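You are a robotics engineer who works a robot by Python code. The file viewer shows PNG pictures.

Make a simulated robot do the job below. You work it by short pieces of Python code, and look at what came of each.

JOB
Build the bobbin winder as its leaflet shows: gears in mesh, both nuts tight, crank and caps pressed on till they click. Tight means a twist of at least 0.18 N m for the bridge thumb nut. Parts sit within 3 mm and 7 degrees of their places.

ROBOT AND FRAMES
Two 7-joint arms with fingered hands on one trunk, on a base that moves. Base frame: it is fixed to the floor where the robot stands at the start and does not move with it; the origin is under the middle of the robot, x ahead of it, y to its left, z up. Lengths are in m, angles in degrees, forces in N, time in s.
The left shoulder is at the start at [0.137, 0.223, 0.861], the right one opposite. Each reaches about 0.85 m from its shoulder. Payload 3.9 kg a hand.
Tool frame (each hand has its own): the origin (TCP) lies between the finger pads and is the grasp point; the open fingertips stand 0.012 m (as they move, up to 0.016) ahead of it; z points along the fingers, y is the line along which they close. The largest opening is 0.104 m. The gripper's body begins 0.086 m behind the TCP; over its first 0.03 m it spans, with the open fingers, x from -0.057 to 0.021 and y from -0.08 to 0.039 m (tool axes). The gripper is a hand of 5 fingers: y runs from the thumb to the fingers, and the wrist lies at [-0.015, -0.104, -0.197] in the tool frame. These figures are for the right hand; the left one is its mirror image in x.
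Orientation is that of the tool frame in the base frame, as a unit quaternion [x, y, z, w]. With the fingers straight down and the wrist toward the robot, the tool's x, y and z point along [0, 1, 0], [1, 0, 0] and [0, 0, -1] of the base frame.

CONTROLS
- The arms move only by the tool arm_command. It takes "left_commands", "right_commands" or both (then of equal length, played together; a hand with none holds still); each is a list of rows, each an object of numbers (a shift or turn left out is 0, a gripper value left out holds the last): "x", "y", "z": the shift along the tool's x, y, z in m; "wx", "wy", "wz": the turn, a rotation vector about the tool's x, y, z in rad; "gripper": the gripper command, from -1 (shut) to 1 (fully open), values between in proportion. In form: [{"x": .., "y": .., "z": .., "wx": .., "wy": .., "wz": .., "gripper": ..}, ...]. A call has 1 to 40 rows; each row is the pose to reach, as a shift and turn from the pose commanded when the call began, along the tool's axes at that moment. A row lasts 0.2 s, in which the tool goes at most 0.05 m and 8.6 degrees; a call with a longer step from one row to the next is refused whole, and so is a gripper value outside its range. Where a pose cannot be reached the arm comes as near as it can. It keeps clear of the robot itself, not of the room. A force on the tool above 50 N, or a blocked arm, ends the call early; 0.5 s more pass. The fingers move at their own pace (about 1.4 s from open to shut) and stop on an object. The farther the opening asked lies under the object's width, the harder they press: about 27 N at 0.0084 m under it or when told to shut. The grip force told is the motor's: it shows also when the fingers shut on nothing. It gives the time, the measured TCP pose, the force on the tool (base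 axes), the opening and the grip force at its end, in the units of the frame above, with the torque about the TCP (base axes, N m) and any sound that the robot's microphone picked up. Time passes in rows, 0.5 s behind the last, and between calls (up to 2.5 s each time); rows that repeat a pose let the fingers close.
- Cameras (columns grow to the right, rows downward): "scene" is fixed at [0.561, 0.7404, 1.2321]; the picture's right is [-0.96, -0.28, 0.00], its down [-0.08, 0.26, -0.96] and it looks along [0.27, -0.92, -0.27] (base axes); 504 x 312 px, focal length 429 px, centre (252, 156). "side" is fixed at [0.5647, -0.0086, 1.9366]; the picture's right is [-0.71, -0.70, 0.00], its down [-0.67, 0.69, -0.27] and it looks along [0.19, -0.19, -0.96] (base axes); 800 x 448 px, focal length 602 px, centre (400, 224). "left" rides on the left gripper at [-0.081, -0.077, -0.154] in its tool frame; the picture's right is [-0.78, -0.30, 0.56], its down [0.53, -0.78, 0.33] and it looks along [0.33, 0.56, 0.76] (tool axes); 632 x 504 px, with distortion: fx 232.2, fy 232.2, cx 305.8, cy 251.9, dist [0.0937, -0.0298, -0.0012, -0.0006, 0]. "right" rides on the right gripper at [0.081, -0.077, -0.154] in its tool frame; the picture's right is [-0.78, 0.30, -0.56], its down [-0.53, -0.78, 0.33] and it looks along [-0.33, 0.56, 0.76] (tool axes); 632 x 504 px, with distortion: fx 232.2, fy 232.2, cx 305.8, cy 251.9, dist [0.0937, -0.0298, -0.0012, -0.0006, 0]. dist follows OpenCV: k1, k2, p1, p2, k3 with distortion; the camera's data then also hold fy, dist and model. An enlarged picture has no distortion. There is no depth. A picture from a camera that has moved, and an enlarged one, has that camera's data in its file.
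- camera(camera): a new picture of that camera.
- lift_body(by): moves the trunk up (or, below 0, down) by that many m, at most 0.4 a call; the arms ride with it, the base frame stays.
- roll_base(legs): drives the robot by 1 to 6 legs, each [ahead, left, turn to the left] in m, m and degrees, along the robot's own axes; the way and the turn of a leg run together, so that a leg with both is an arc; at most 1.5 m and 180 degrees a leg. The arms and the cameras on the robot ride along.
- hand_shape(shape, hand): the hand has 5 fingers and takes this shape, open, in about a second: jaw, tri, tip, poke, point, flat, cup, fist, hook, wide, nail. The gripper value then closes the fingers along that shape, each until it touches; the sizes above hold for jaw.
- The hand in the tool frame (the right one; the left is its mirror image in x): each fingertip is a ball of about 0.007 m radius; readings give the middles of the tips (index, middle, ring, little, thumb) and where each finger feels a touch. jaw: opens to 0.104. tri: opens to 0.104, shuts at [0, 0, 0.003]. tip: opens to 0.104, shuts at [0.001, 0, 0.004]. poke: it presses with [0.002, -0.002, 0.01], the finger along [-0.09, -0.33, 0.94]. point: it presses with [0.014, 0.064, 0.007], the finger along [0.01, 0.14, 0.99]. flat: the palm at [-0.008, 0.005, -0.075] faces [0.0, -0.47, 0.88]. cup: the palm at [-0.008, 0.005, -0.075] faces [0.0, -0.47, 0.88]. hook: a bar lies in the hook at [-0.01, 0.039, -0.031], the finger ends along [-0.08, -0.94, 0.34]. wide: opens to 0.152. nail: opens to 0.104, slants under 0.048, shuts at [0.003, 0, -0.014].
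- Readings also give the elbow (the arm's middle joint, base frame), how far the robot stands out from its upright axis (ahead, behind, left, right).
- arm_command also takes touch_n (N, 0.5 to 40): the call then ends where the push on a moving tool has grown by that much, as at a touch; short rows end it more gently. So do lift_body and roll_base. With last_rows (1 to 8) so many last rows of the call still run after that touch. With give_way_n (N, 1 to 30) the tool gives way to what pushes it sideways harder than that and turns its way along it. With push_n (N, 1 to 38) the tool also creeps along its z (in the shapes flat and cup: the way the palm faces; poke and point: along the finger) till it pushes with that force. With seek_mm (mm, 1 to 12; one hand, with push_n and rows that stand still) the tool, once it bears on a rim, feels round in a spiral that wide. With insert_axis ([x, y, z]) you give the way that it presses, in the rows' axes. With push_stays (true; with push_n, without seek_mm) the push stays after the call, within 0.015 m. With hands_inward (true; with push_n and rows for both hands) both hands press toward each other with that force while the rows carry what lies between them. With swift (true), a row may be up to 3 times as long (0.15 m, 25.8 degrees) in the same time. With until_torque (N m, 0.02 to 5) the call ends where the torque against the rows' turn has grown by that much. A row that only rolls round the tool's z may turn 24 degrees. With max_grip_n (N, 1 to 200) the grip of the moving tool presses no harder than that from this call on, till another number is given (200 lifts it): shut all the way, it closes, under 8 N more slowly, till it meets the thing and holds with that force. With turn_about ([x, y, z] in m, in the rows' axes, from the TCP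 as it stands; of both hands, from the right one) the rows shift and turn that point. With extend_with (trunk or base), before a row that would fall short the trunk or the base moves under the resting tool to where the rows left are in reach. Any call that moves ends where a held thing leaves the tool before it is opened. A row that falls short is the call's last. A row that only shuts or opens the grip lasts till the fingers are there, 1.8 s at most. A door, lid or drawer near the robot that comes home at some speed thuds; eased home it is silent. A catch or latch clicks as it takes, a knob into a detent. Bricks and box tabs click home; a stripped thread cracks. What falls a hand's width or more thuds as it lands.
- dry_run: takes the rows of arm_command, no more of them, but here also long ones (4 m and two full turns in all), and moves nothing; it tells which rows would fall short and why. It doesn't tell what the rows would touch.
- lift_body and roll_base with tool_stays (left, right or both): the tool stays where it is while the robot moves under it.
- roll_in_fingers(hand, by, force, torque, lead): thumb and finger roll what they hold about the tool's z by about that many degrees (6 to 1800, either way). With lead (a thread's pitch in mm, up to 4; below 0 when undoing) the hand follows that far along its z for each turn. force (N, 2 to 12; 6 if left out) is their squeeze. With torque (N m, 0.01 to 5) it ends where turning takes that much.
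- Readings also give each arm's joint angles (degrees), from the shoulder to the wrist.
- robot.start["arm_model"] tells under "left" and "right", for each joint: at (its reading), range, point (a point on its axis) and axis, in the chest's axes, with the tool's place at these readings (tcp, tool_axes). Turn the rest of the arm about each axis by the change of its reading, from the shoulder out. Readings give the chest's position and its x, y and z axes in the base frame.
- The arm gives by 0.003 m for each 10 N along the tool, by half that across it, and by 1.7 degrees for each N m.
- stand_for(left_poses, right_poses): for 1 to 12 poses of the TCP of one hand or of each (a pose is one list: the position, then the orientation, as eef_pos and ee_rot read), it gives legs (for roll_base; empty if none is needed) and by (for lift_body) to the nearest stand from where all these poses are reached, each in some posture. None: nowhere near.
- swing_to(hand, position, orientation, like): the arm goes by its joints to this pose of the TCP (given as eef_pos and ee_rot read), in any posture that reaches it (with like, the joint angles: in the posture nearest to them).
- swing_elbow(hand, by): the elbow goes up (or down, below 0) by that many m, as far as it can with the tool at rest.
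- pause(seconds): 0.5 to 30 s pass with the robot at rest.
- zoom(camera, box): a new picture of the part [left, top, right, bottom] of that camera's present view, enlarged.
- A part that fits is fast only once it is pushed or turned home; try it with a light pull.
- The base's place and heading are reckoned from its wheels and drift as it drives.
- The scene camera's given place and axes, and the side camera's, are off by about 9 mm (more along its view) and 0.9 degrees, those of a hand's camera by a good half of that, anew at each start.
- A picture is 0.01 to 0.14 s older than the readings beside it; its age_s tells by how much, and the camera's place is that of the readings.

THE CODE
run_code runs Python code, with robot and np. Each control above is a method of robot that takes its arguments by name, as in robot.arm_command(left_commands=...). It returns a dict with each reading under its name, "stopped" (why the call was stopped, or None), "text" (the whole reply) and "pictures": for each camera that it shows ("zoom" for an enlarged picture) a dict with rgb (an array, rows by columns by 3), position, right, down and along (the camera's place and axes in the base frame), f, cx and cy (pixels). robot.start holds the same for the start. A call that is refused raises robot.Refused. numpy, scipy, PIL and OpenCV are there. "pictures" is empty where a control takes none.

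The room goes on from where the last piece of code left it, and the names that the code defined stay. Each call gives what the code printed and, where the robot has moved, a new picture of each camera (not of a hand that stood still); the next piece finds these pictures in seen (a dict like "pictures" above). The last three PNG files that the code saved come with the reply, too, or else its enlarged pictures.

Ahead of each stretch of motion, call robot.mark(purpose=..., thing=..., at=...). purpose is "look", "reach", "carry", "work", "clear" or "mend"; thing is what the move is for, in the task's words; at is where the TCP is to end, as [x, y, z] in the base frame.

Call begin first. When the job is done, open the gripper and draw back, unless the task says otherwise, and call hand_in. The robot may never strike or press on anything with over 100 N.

Request:
begin()

```text
The code runs in /workdir/runs/start0.
time: 0.0
left_eef_pos: [0.6109, 0.0656, 1.1444]
left_ee_rot: [0.707, 0.707, 0.0, -0.002]
left_force: [0.0, 0.6, 0.4]
left_torque: [-0.02, 0.01, 0.01]
left_gripper_width: 0.1031
left_gripper_force: 0.2
left_shape: jaw
left_fingertips: [[-0.0061, 0.0583, 0.0027], [0.0106, 0.0595, 0.0039], [0.0285, 0.0604, 0.0005], [0.0432, 0.0565, -0.0191], [0.0001, -0.0582, 0.0017]]
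left_joint angles: [160.2, -3.2, -46.7, 28.5, 53.2, -114.6, 25.9]
left_elbow: [0.366, 0.1899, 1.0942]
right_eef_pos: [0.3468, -0.3519, 1.1146]
right_ee_rot: [0.707, 0.707, 0.002, 0.0]
right_force: [-1.1, 0.4, -0.1]
right_torque: [-0.01, -0.02, 0.0]
right_gripper_width: 0.1038
right_gripper_force: 0.2
right_shape: jaw
right_fingertips: [[0.0058, 0.0573, 0.0032], [-0.0119, 0.0583, 0.0038], [-0.0278, 0.0587, -0.0004], [-0.0436, 0.0572, -0.0189], [-0.0001, -0.0594, 0.002]]
right_joint angles: [50.6, 134.8, 31.2, 87.0, 133.5, -101.2, 19.4]
right_elbow: [0.0565, -0.4463, 1.0881]
trunk travel left (down, up): [-0.025, 0.366]
robot x, y, heading: [0.0011, 0.0037, -0.2]
stands out: [0.687, 0.462, 0.284, 0.527]
chest position: [0.1048, -0.0021, 0.879]
chest axes: [[0.89, 0.0007, -0.456], [0.0, 1.0, 0.0016], [0.456, -0.0014, 0.89]]
at 0 s; pictures: scene, right, left, side
```

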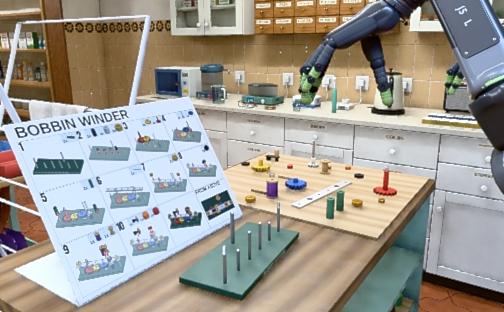

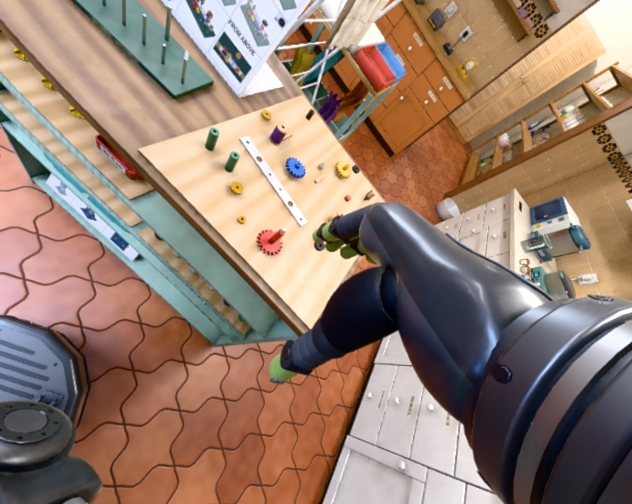

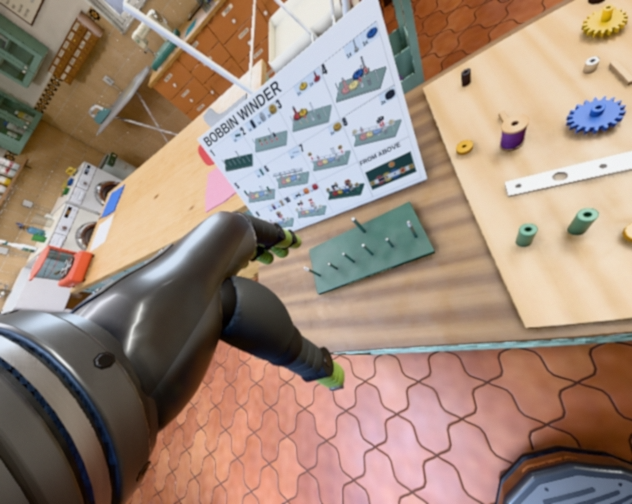

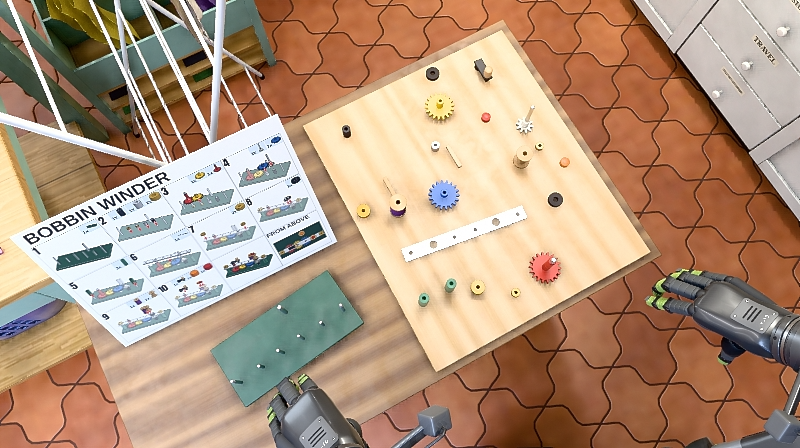

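```python
from PIL import Image
import os
print(os.getcwd())
print(robot.start.keys())
def save(p,name,scale=1):
    im=Image.fromarray(np.asarray(p['rgb']).astype(np.uint8))
    if scale!=1: im=im.resize((int(im.width*scale),int(im.height*scale)),Image.LANCZOS)
    im.save(name); return im
r=robot.zoom(camera='scene',box=[0,90,250,310]); p=r['pictures']['zoom']; print(p['rgb'].shape, {k:v for k,v in p.items() if k!='rgb'}); save(p,'a.png')
r=robot.zoom(camera='side',box=[10,105,345,350]); p=r['pictures']['zoom']; print(p['rgb'].shape); save(p,'b.png')
r=robot.zoom(camera='left',box=[190,0,440,240]); p=r['pictures']['zoom']; print(p['rgb'].shape); save(p,'c.png')
print(r['text'])
```

```text
/workdir/runs/start0
dict_keys(['stopped', 'text', 'time', 'left_eef_pos', 'left_ee_rot', 'left_force', 'left_torque', 'left_gripper_width', 'left_gripper_force', 'left_shape', 'left_fingertips', 'left_joint angles', 'left_elbow', 'right_eef_pos', 'right_ee_rot', 'right_force', 'right_torque', 'right_gripper_width', 'right_gripper_force', 'right_shape', 'right_fingertips', 'right_joint angles', 'right_elbow', 'trunk travel left (down, up)', 'robot x, y, heading', 'stands out', 'chest position', 'chest axes', 'pictures', 'arm_model'])
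(312, 504, 3) {'position': array([0.561 , 0.7404, 1.2321]), 'right': array([-0.9591, -0.2829,  0.    ]), 'down': array([-0.0756,  0.2563, -0.9636]), 'along': array([ 0.2726, -0.9243, -0.2673]), 'f': 607.8, 'cx': 357.4, 'cy': 93.6, 'age_s': 0.023}
(448, 800, 3)
(504, 632, 3)
2.25 times; it has an f, cx and cy of its own
at 0 s; pictures: a.png, b.png, c.png
```

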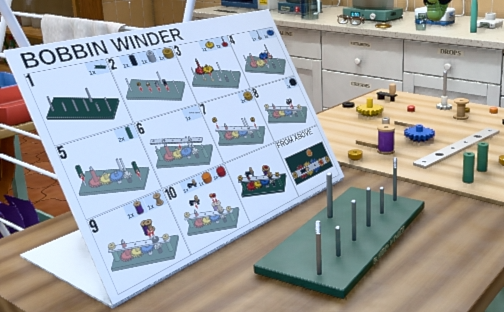

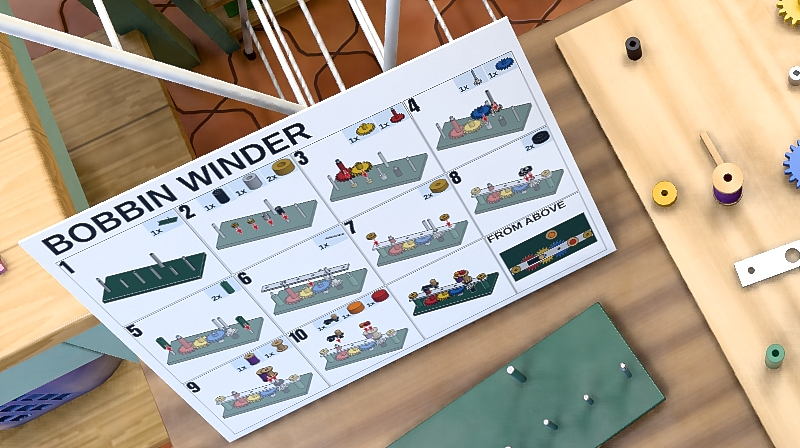

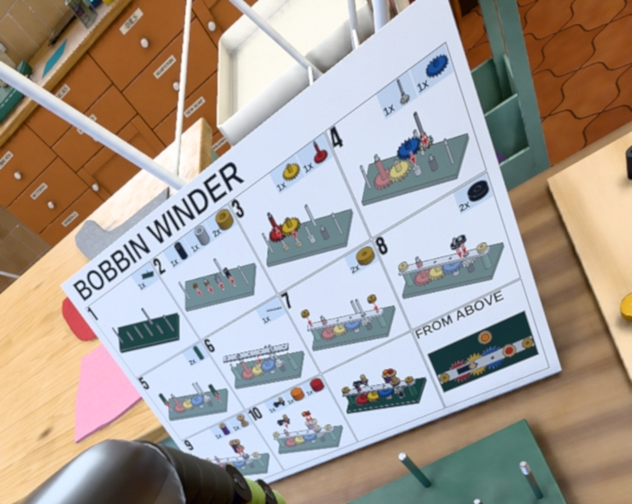

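```python
import cv2
S0=robot.start['pictures']
def cam_of(p): return p
def Kmat(p): return np.array([[p['f'],0,p['cx']],[0,p.get('fy',p['f']),p['cy']],[0,0,1.]])
def Rmat(p): return np.array([p['right'],p['down'],p['along']])
def mosaic(camera,box,z=6,tile=None):
    base=robot.camera(camera=camera)['pictures'][camera]
    H,W=base['rgb'].shape[:2]
    tw,th=W/z,H/z
    l,t,r_,b=box
    out=np.zeros((int((b-t)*z),int((r_-l)*z),3),np.uint8)
    Kb=Kmat(base)
    A=np.array([[z,0,-l*z],[0,z,-t*z],[0,0,1.]])
    xs=np.arange(l,r_,tw-6); ys=np.arange(t,b,th-6)
    for y in ys:
        for x in xs:
            x0=min(x,W-tw); y0=min(y,H-th)
            p=robot.zoom(camera=camera,box=[float(x0),float(y0),float(x0+tw),float(y0+th)])['pictures']['zoom']
            Hm=A@Kb@Rmat(base)@np.linalg.inv(Rmat(p))@np.linalg.inv(Kmat(p))
            w=cv2.warpPerspective(p['rgb'],Hm,out.shape[1::-1],flags=cv2.INTER_CUBIC)
            m=cv2.warpPerspective(np.ones(p['rgb'].shape[:2],np.uint8),Hm,out.shape[1::-1],flags=cv2.INTER_NEAREST)
            m=cv2.erode(m,np.ones((7,7),np.uint8))
            out[m>0]=w[m>0]
    return out
ms=mosaic('side',[10,105,345,350])
print(ms.shape)
src=(np.array([[18,245],[277,114],[337,242],[126,346]],np.float32)-[10,105])*6
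dst=np.array([[0,0],[2100,0],[2100,1500],[0,1500]],np.float32)
Hl=cv2.getPerspectiveTransform(src.astype(np.float32),dst)
leaf=cv2.warpPerspective(ms,Hl,(2100,1500),flags=cv2.INTER_CUBIC)
Image.fromarray(leaf).save('leaf.png')
```

```text
(1470, 2010, 3)
at 0 s; pictures: none, as the robot has not moved
```

View /workdir/runs/start0/leaf.png

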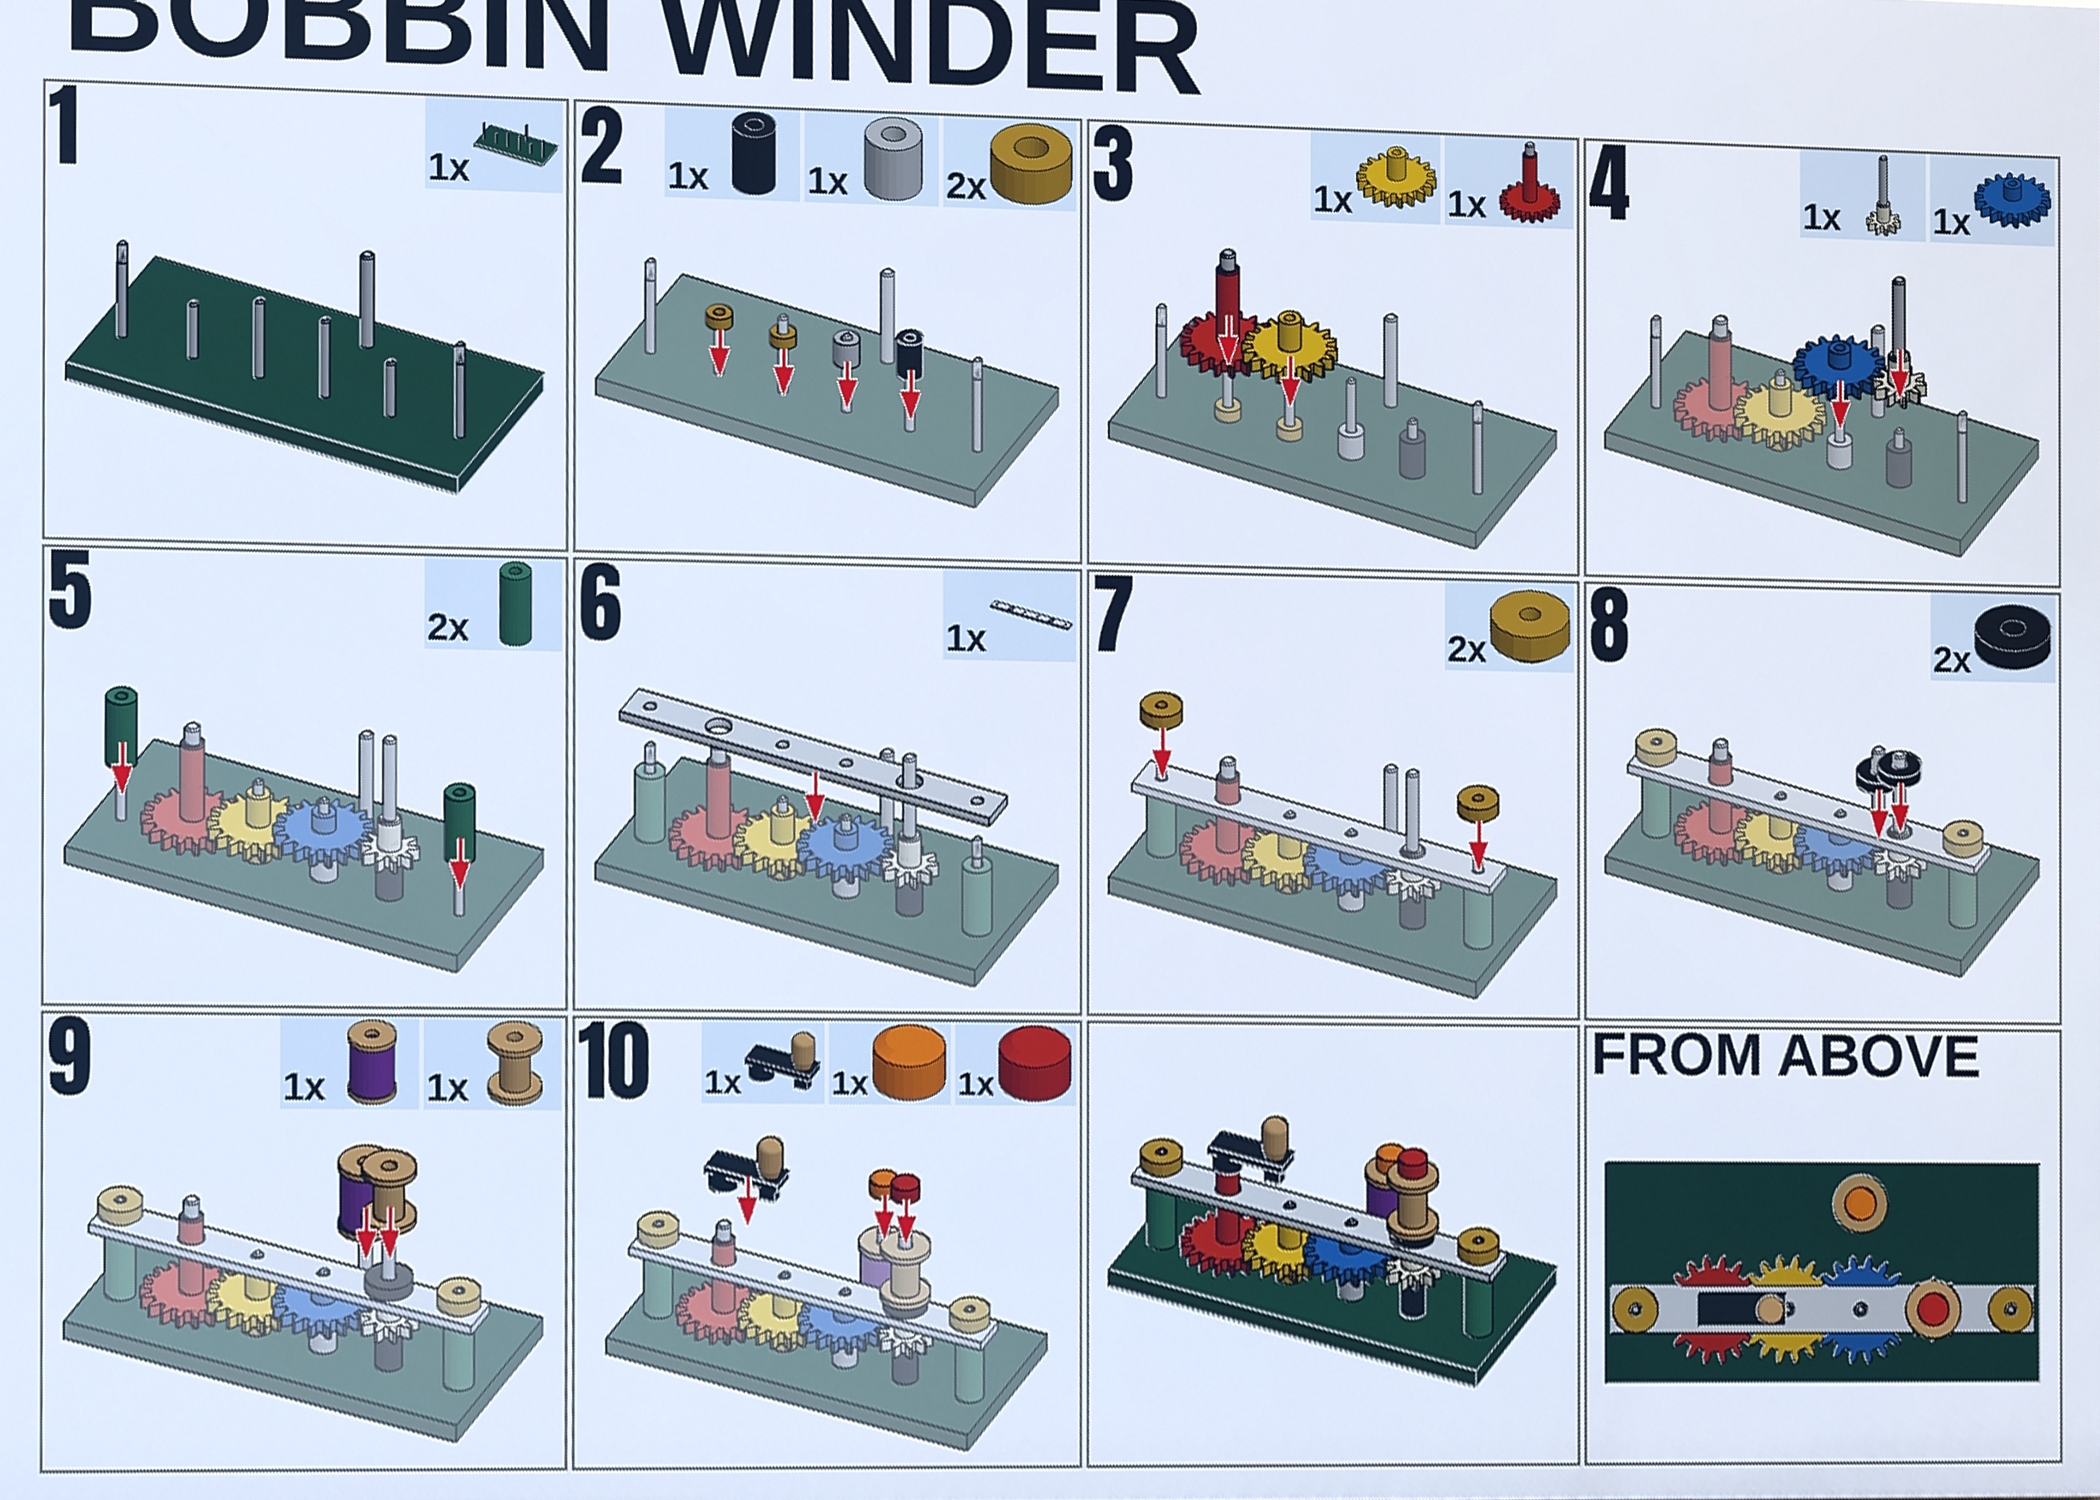

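```python
mt=mosaic('side',[320,40,600,330]); Image.fromarray(mt).save('tray.png')
mb=mosaic('side',[200,260,380,415]); Image.fromarray(mb).save('base.png')
msn=mosaic('scene',[170,130,430,305]); Image.fromarray(msn).save('scene6.png')
```

```text
at 0 s; pictures: tray.png, base.png, scene6.png
```

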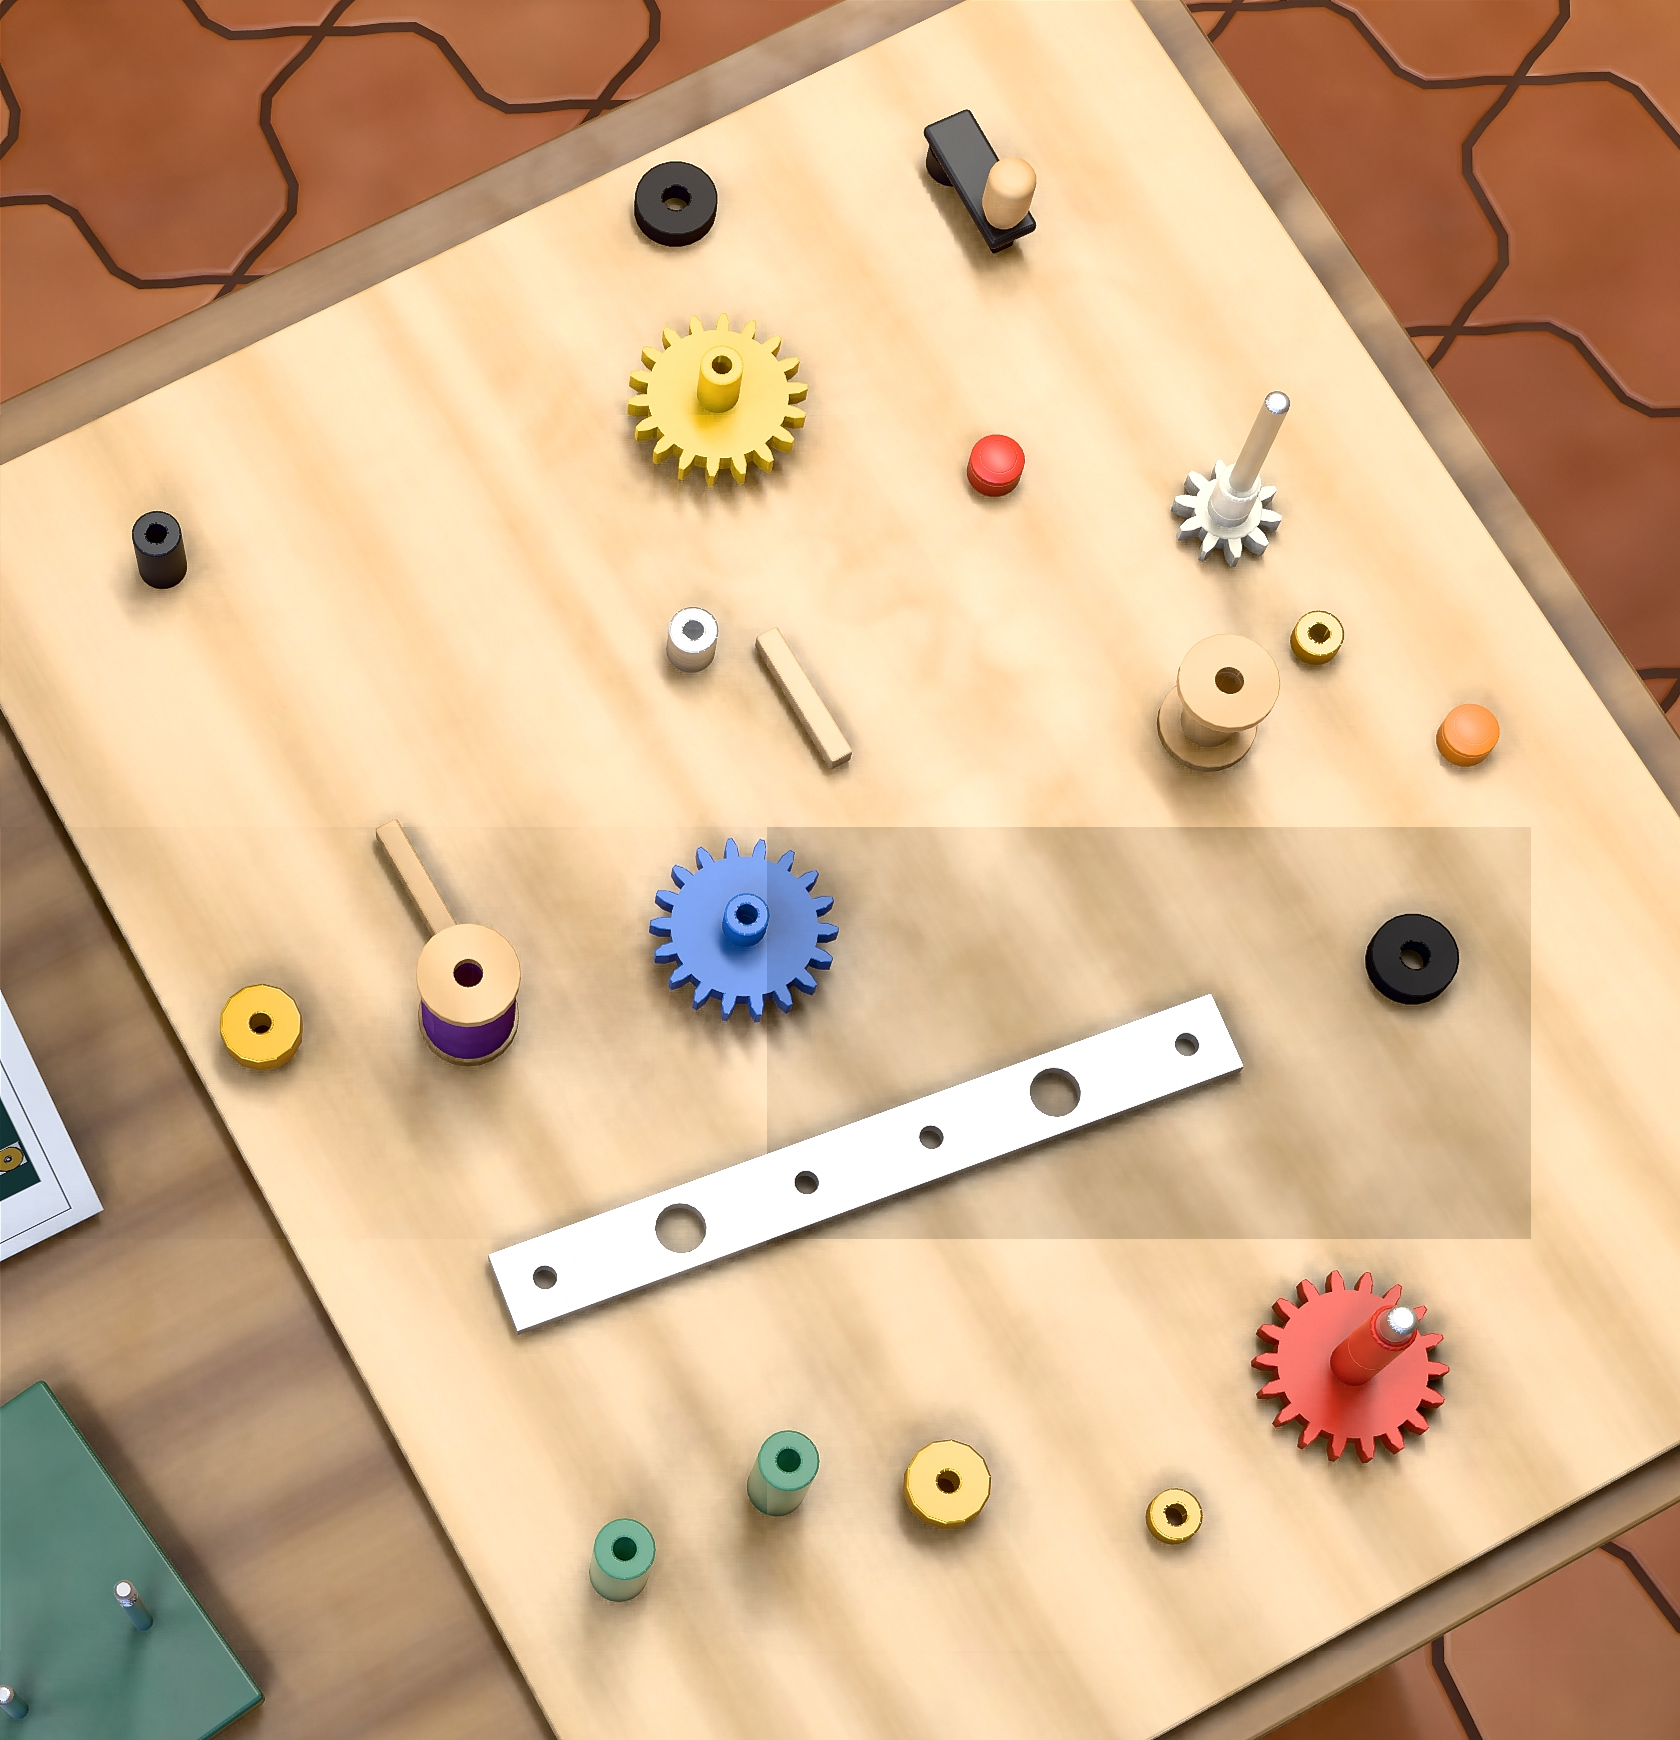

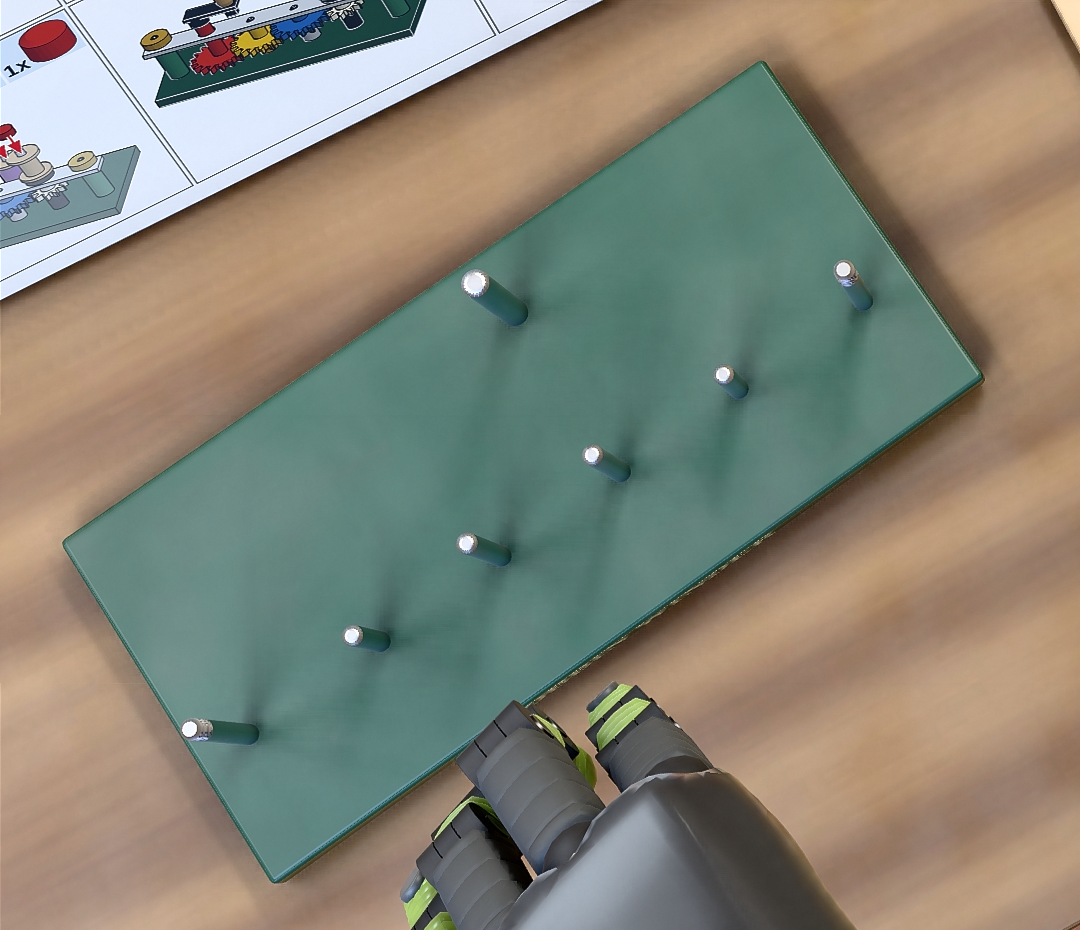

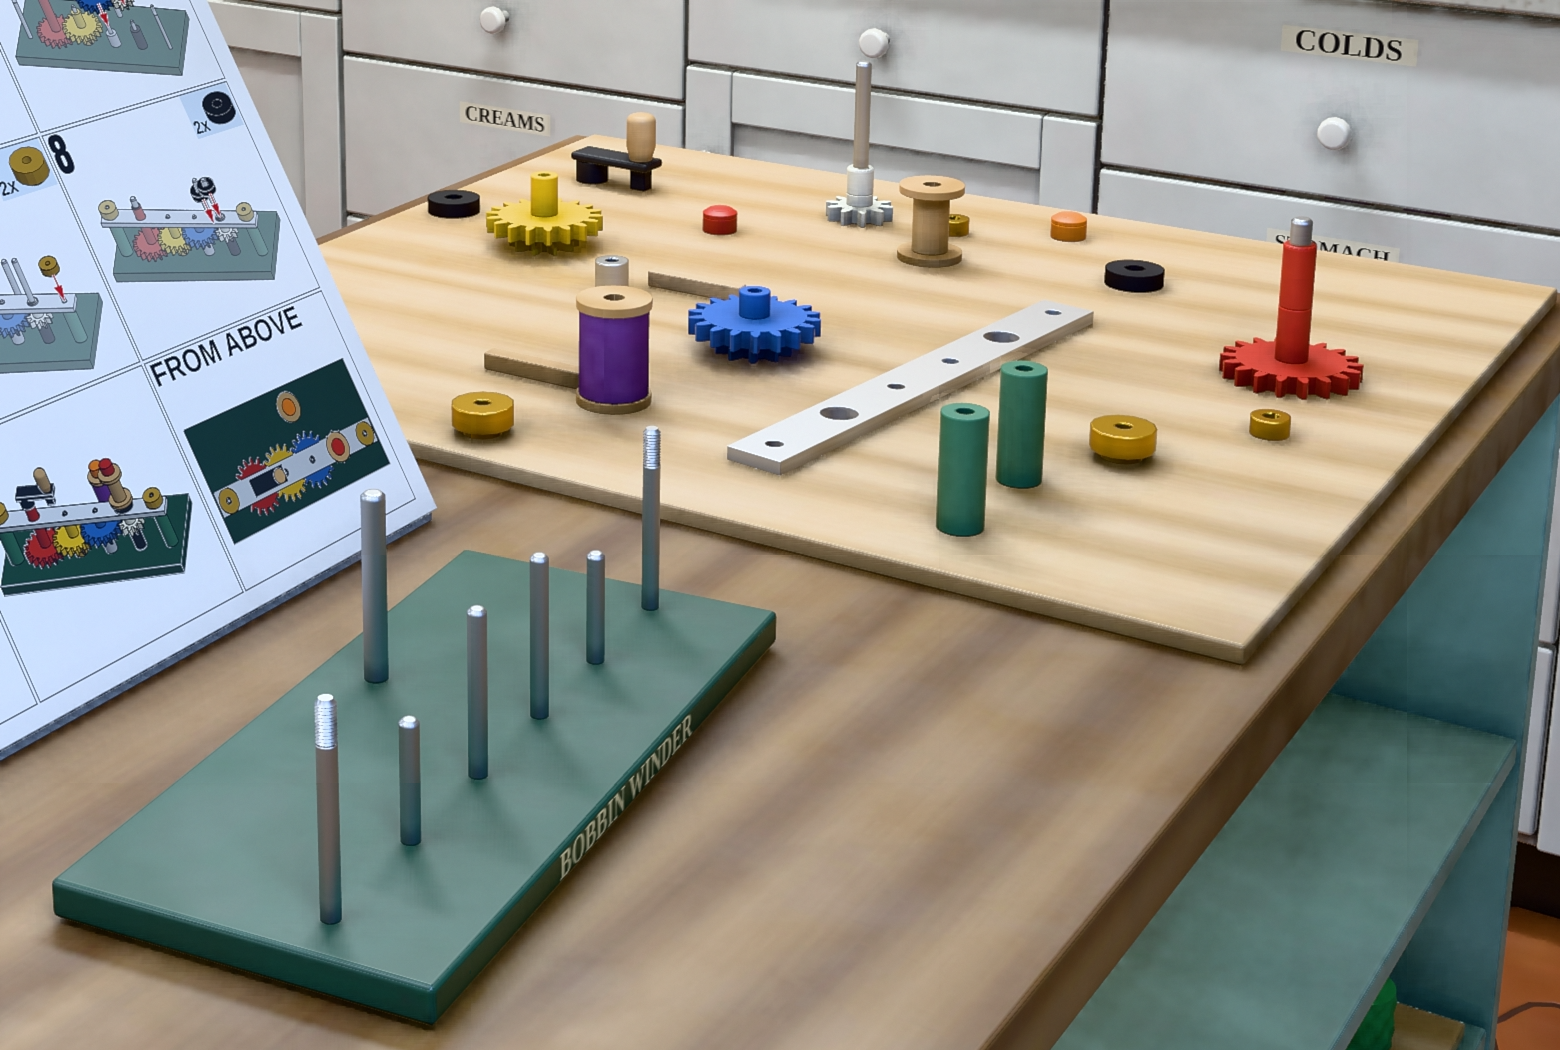

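View /workdir/runs/start0/tray.png

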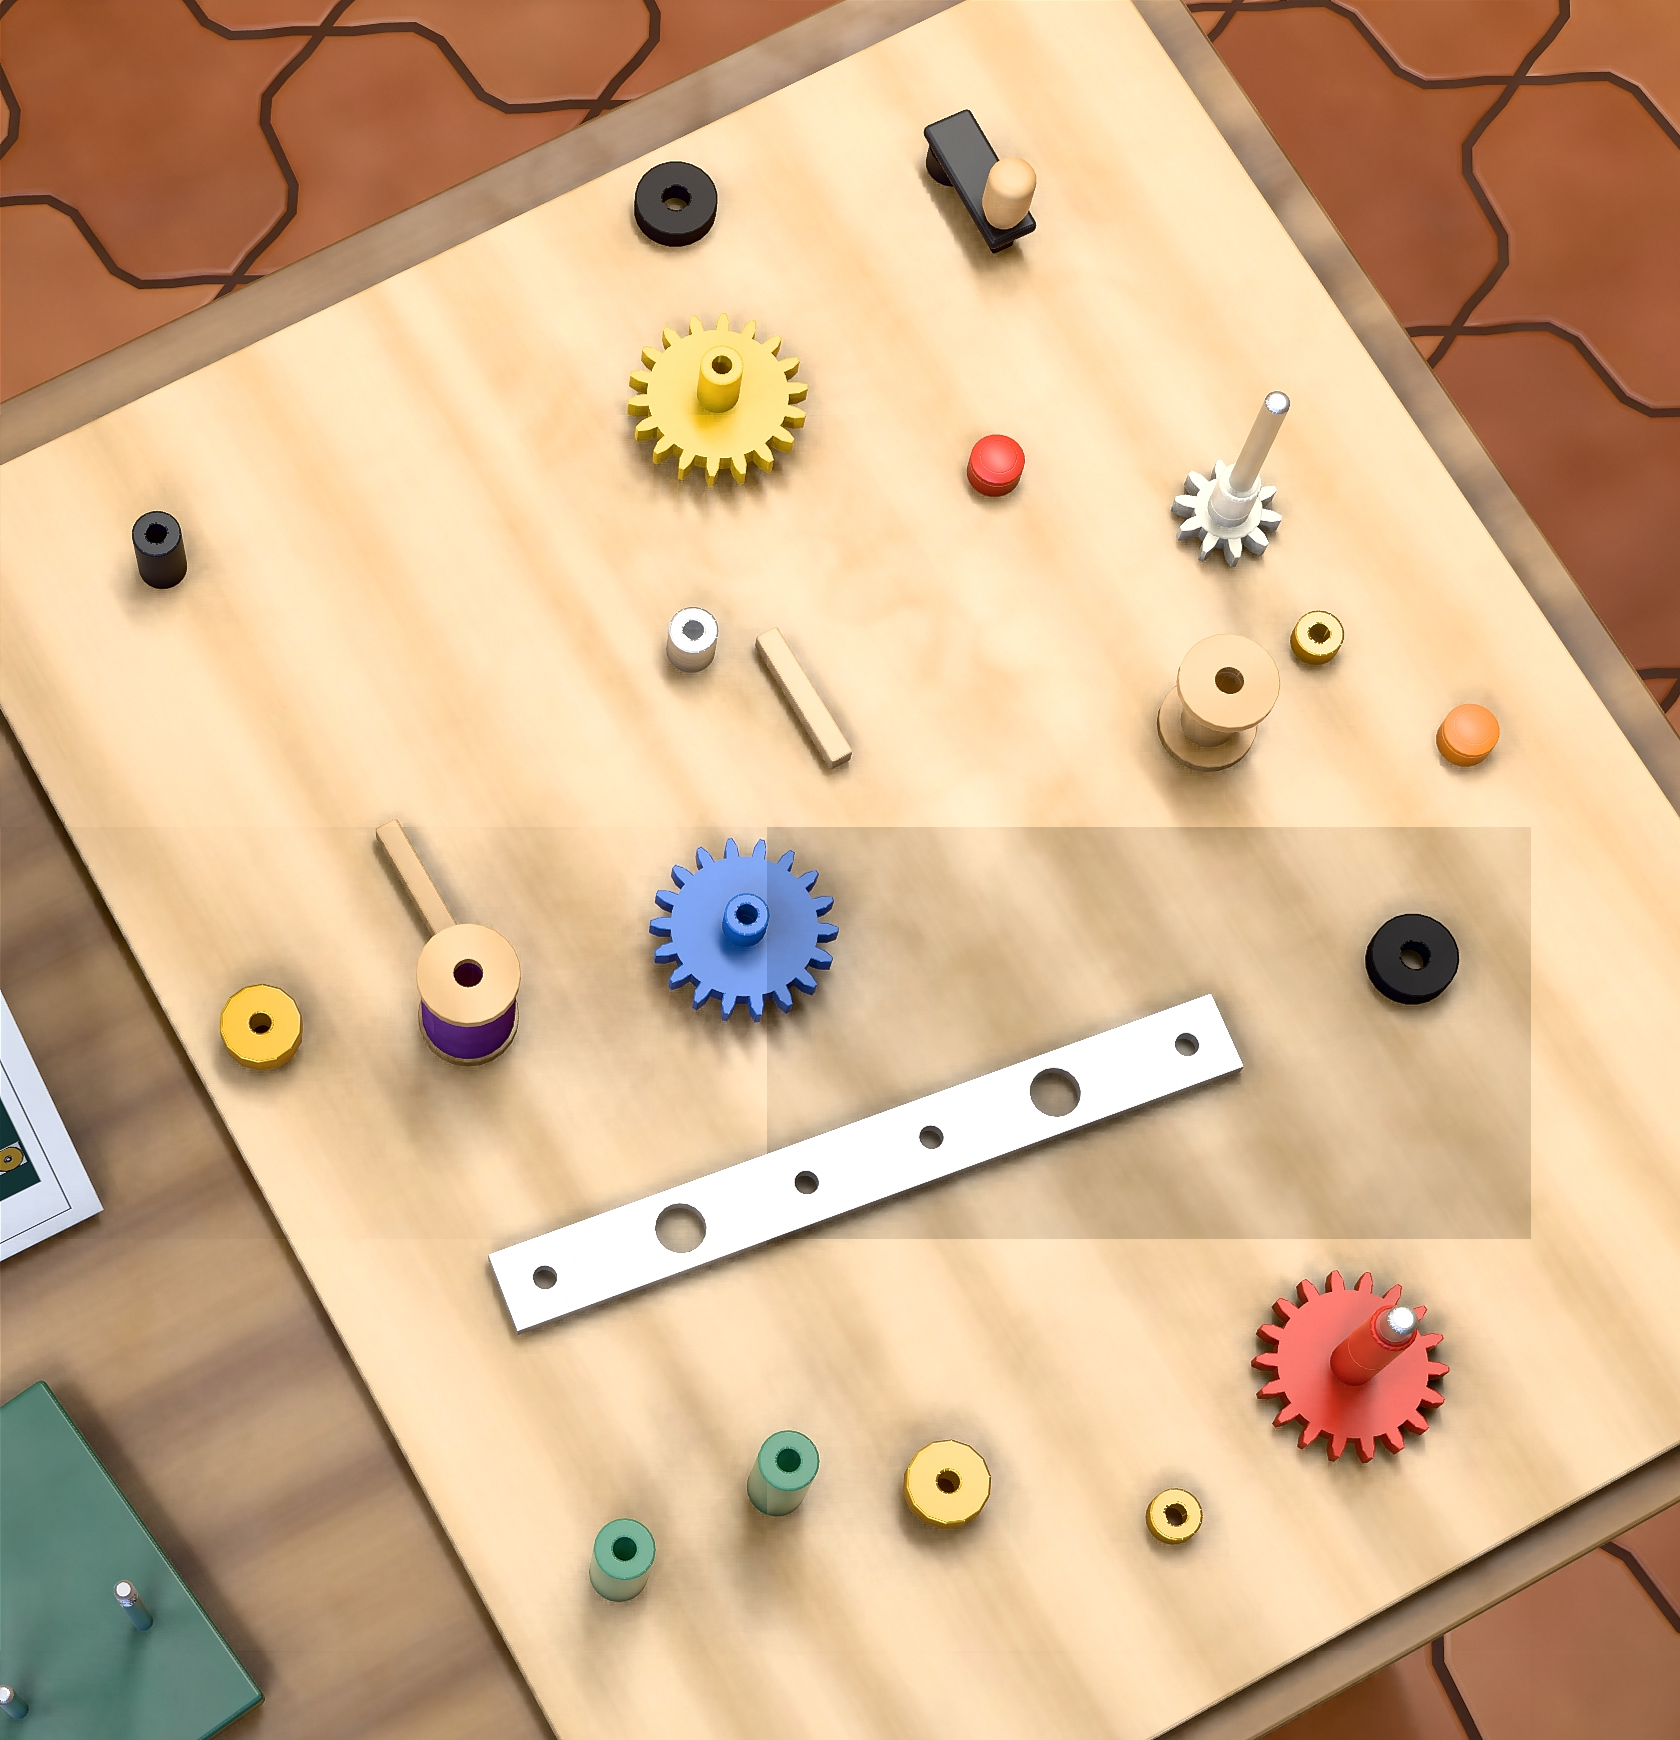

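View /workdir/runs/start0/scene6.png

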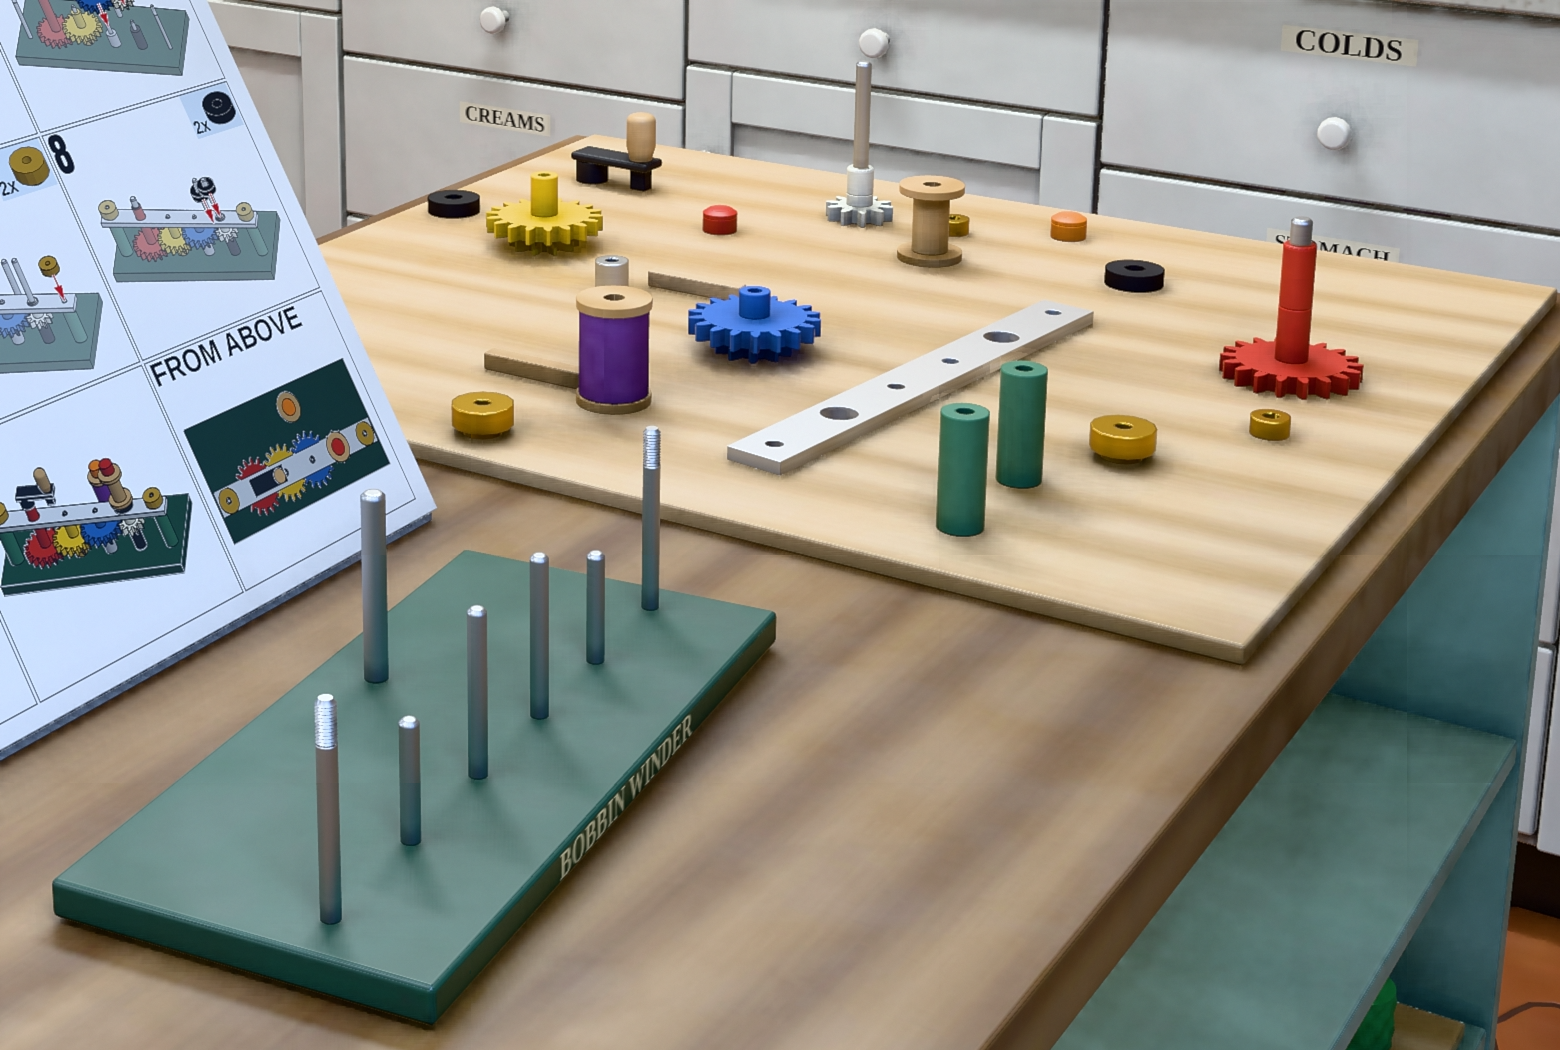

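```python
for c in ['scene','side','left','right']:
    print(c,{k:(np.round(v,4).tolist() if isinstance(v,np.ndarray) else v) for k,v in S0[c].items() if k!='rgb'})
print(robot.start['arm_model'])
ZL1=robot.zoom(camera='left',box=[290,170,450,300])['pictures']['zoom']
ZL2=robot.zoom(camera='left',box=[440,0,632,260])['pictures']['zoom']
ZR1=robot.zoom(camera='right',box=[190,100,385,260])['pictures']['zoom']
ZR2=robot.zoom(camera='right',box=[80,0,220,110])['pictures']['zoom']
im=np.vstack([np.hstack([ZL1['rgb'],ZL2['rgb']]),np.hstack([ZR1['rgb'],ZR2['rgb']])])
Image.fromarray(im).save('h.png')
```

```text
scene {'position': [0.561, 0.7404, 1.2321], 'right': [-0.9591, -0.2829, 0.0], 'down': [-0.0756, 0.2563, -0.9636], 'along': [0.2726, -0.9243, -0.2673], 'f': 428.6, 'cx': 252.0, 'cy': 156.0, 'age_s': 0.023}
side {'position': [0.5647, -0.0086, 1.9366], 'right': [-0.7135, -0.7006, 0.0], 'down': [-0.6749, 0.6873, -0.2685], 'along': [0.1881, -0.1916, -0.9633], 'f': 601.5, 'cx': 400.0, 'cy': 224.0, 'age_s': 0.042}
left {'position': [0.5347, -0.0144, 1.2988], 'right': [-0.2965, -0.7758, -0.5571], 'down': [-0.7772, 0.5349, -0.3315], 'along': [0.5552, 0.3347, -0.7615], 'f': 232.2, 'cx': 305.8, 'cy': 251.9, 'fy': 232.2, 'dist': [0.0937, -0.0298, -0.0012, -0.0006, 0.0], 'model': 'radial', 'age_s': 0.042}
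right {'position': [0.2711, -0.2692, 1.2692], 'right': [0.2958, -0.7768, 0.556], 'down': [-0.7772, -0.534, -0.3328], 'along': [0.5554, -0.3337, -0.7617], 'f': 232.2, 'cx': 305.8, 'cy': 251.9, 'fy': 232.2, 'dist': [0.0937, -0.0298, -0.0012, -0.0006, 0.0], 'model': 'radial', 'age_s': 0.042}
{'left': {'at': [160.19, -3.21, -46.74, 28.5, 53.24, -114.64, 25.85], 'range': [[-66.0, 170.0], [-23.0, 147.0], [-147.0, 147.0], [2.0, 144.0], [-164.0, 164.0], [-115.0, 115.0], [-172.0, 172.0]], 'point': [[0.0376, 0.1549, -0.0004], [0.0377, 0.2244, -0.0005], [0.0707, 0.219, 0.0919], [0.1345, 0.1919, 0.3114], [0.1474, 0.1659, 0.4059], [0.1434, 0.0848, 0.5948], [0.1929, 0.0847, 0.5708]], 'axis': [[-0.0007, -1.0, 0.0014], [-0.9417, 0.0011, 0.3365], [-0.3359, 0.0549, -0.9403], [0.6724, -0.6851, -0.2802], [0.0195, 0.3948, -0.9186], [-0.1903, -0.9005, -0.3911], [-0.9003, 0.0013, 0.4352]], 'slides': [False, False, False, False, False, False, False], 'tcp': [0.3264, 0.0694, 0.4671], 'tool_axes': [[0.0006, 1.0, -0.0017], [0.8894, 0.0003, 0.4571], [0.4571, -0.0018, -0.8894]]}, 'right': {'at': [50.63, 134.75, 31.18, 86.98, 133.48, -101.22, 19.43], 'range': [[-66.0, 170.0], [-23.0, 147.0], [-147.0, 147.0], [2.0, 144.0], [-164.0, 164.0], [-115.0, 115.0], [-172.0, 172.0]], 'point': [[0.0374, -0.1522, 0.0], [0.0373, -0.2217, 0.0001], [-0.0163, -0.2914, 0.044], [-0.1364, -0.4467, 0.1642], [-0.1256, -0.4295, 0.2609], [-0.0789, -0.3622, 0.4495], [-0.0293, -0.3623, 0.4256]], 'axis': [[-0.0007, -1.0, 0.0014], [-0.6323, -0.0006, -0.7747], [-0.546, -0.7091, 0.4462], [-0.7976, 0.6029, -0.0178], [0.2272, 0.3277, 0.9171], [0.1434, -0.9427, 0.3013], [0.9007, -0.0019, -0.4345]], 'slides': [False, False, False, False, False, False, False], 'tcp': [0.1043, -0.3476, 0.3219], 'tool_axes': [[0.0012, 1.0, -0.0019], [0.8891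, -0.0002, 0.4578], [0.4578, -0.0022, -0.8891]]}}
at 0 s; pictures: h.png
```

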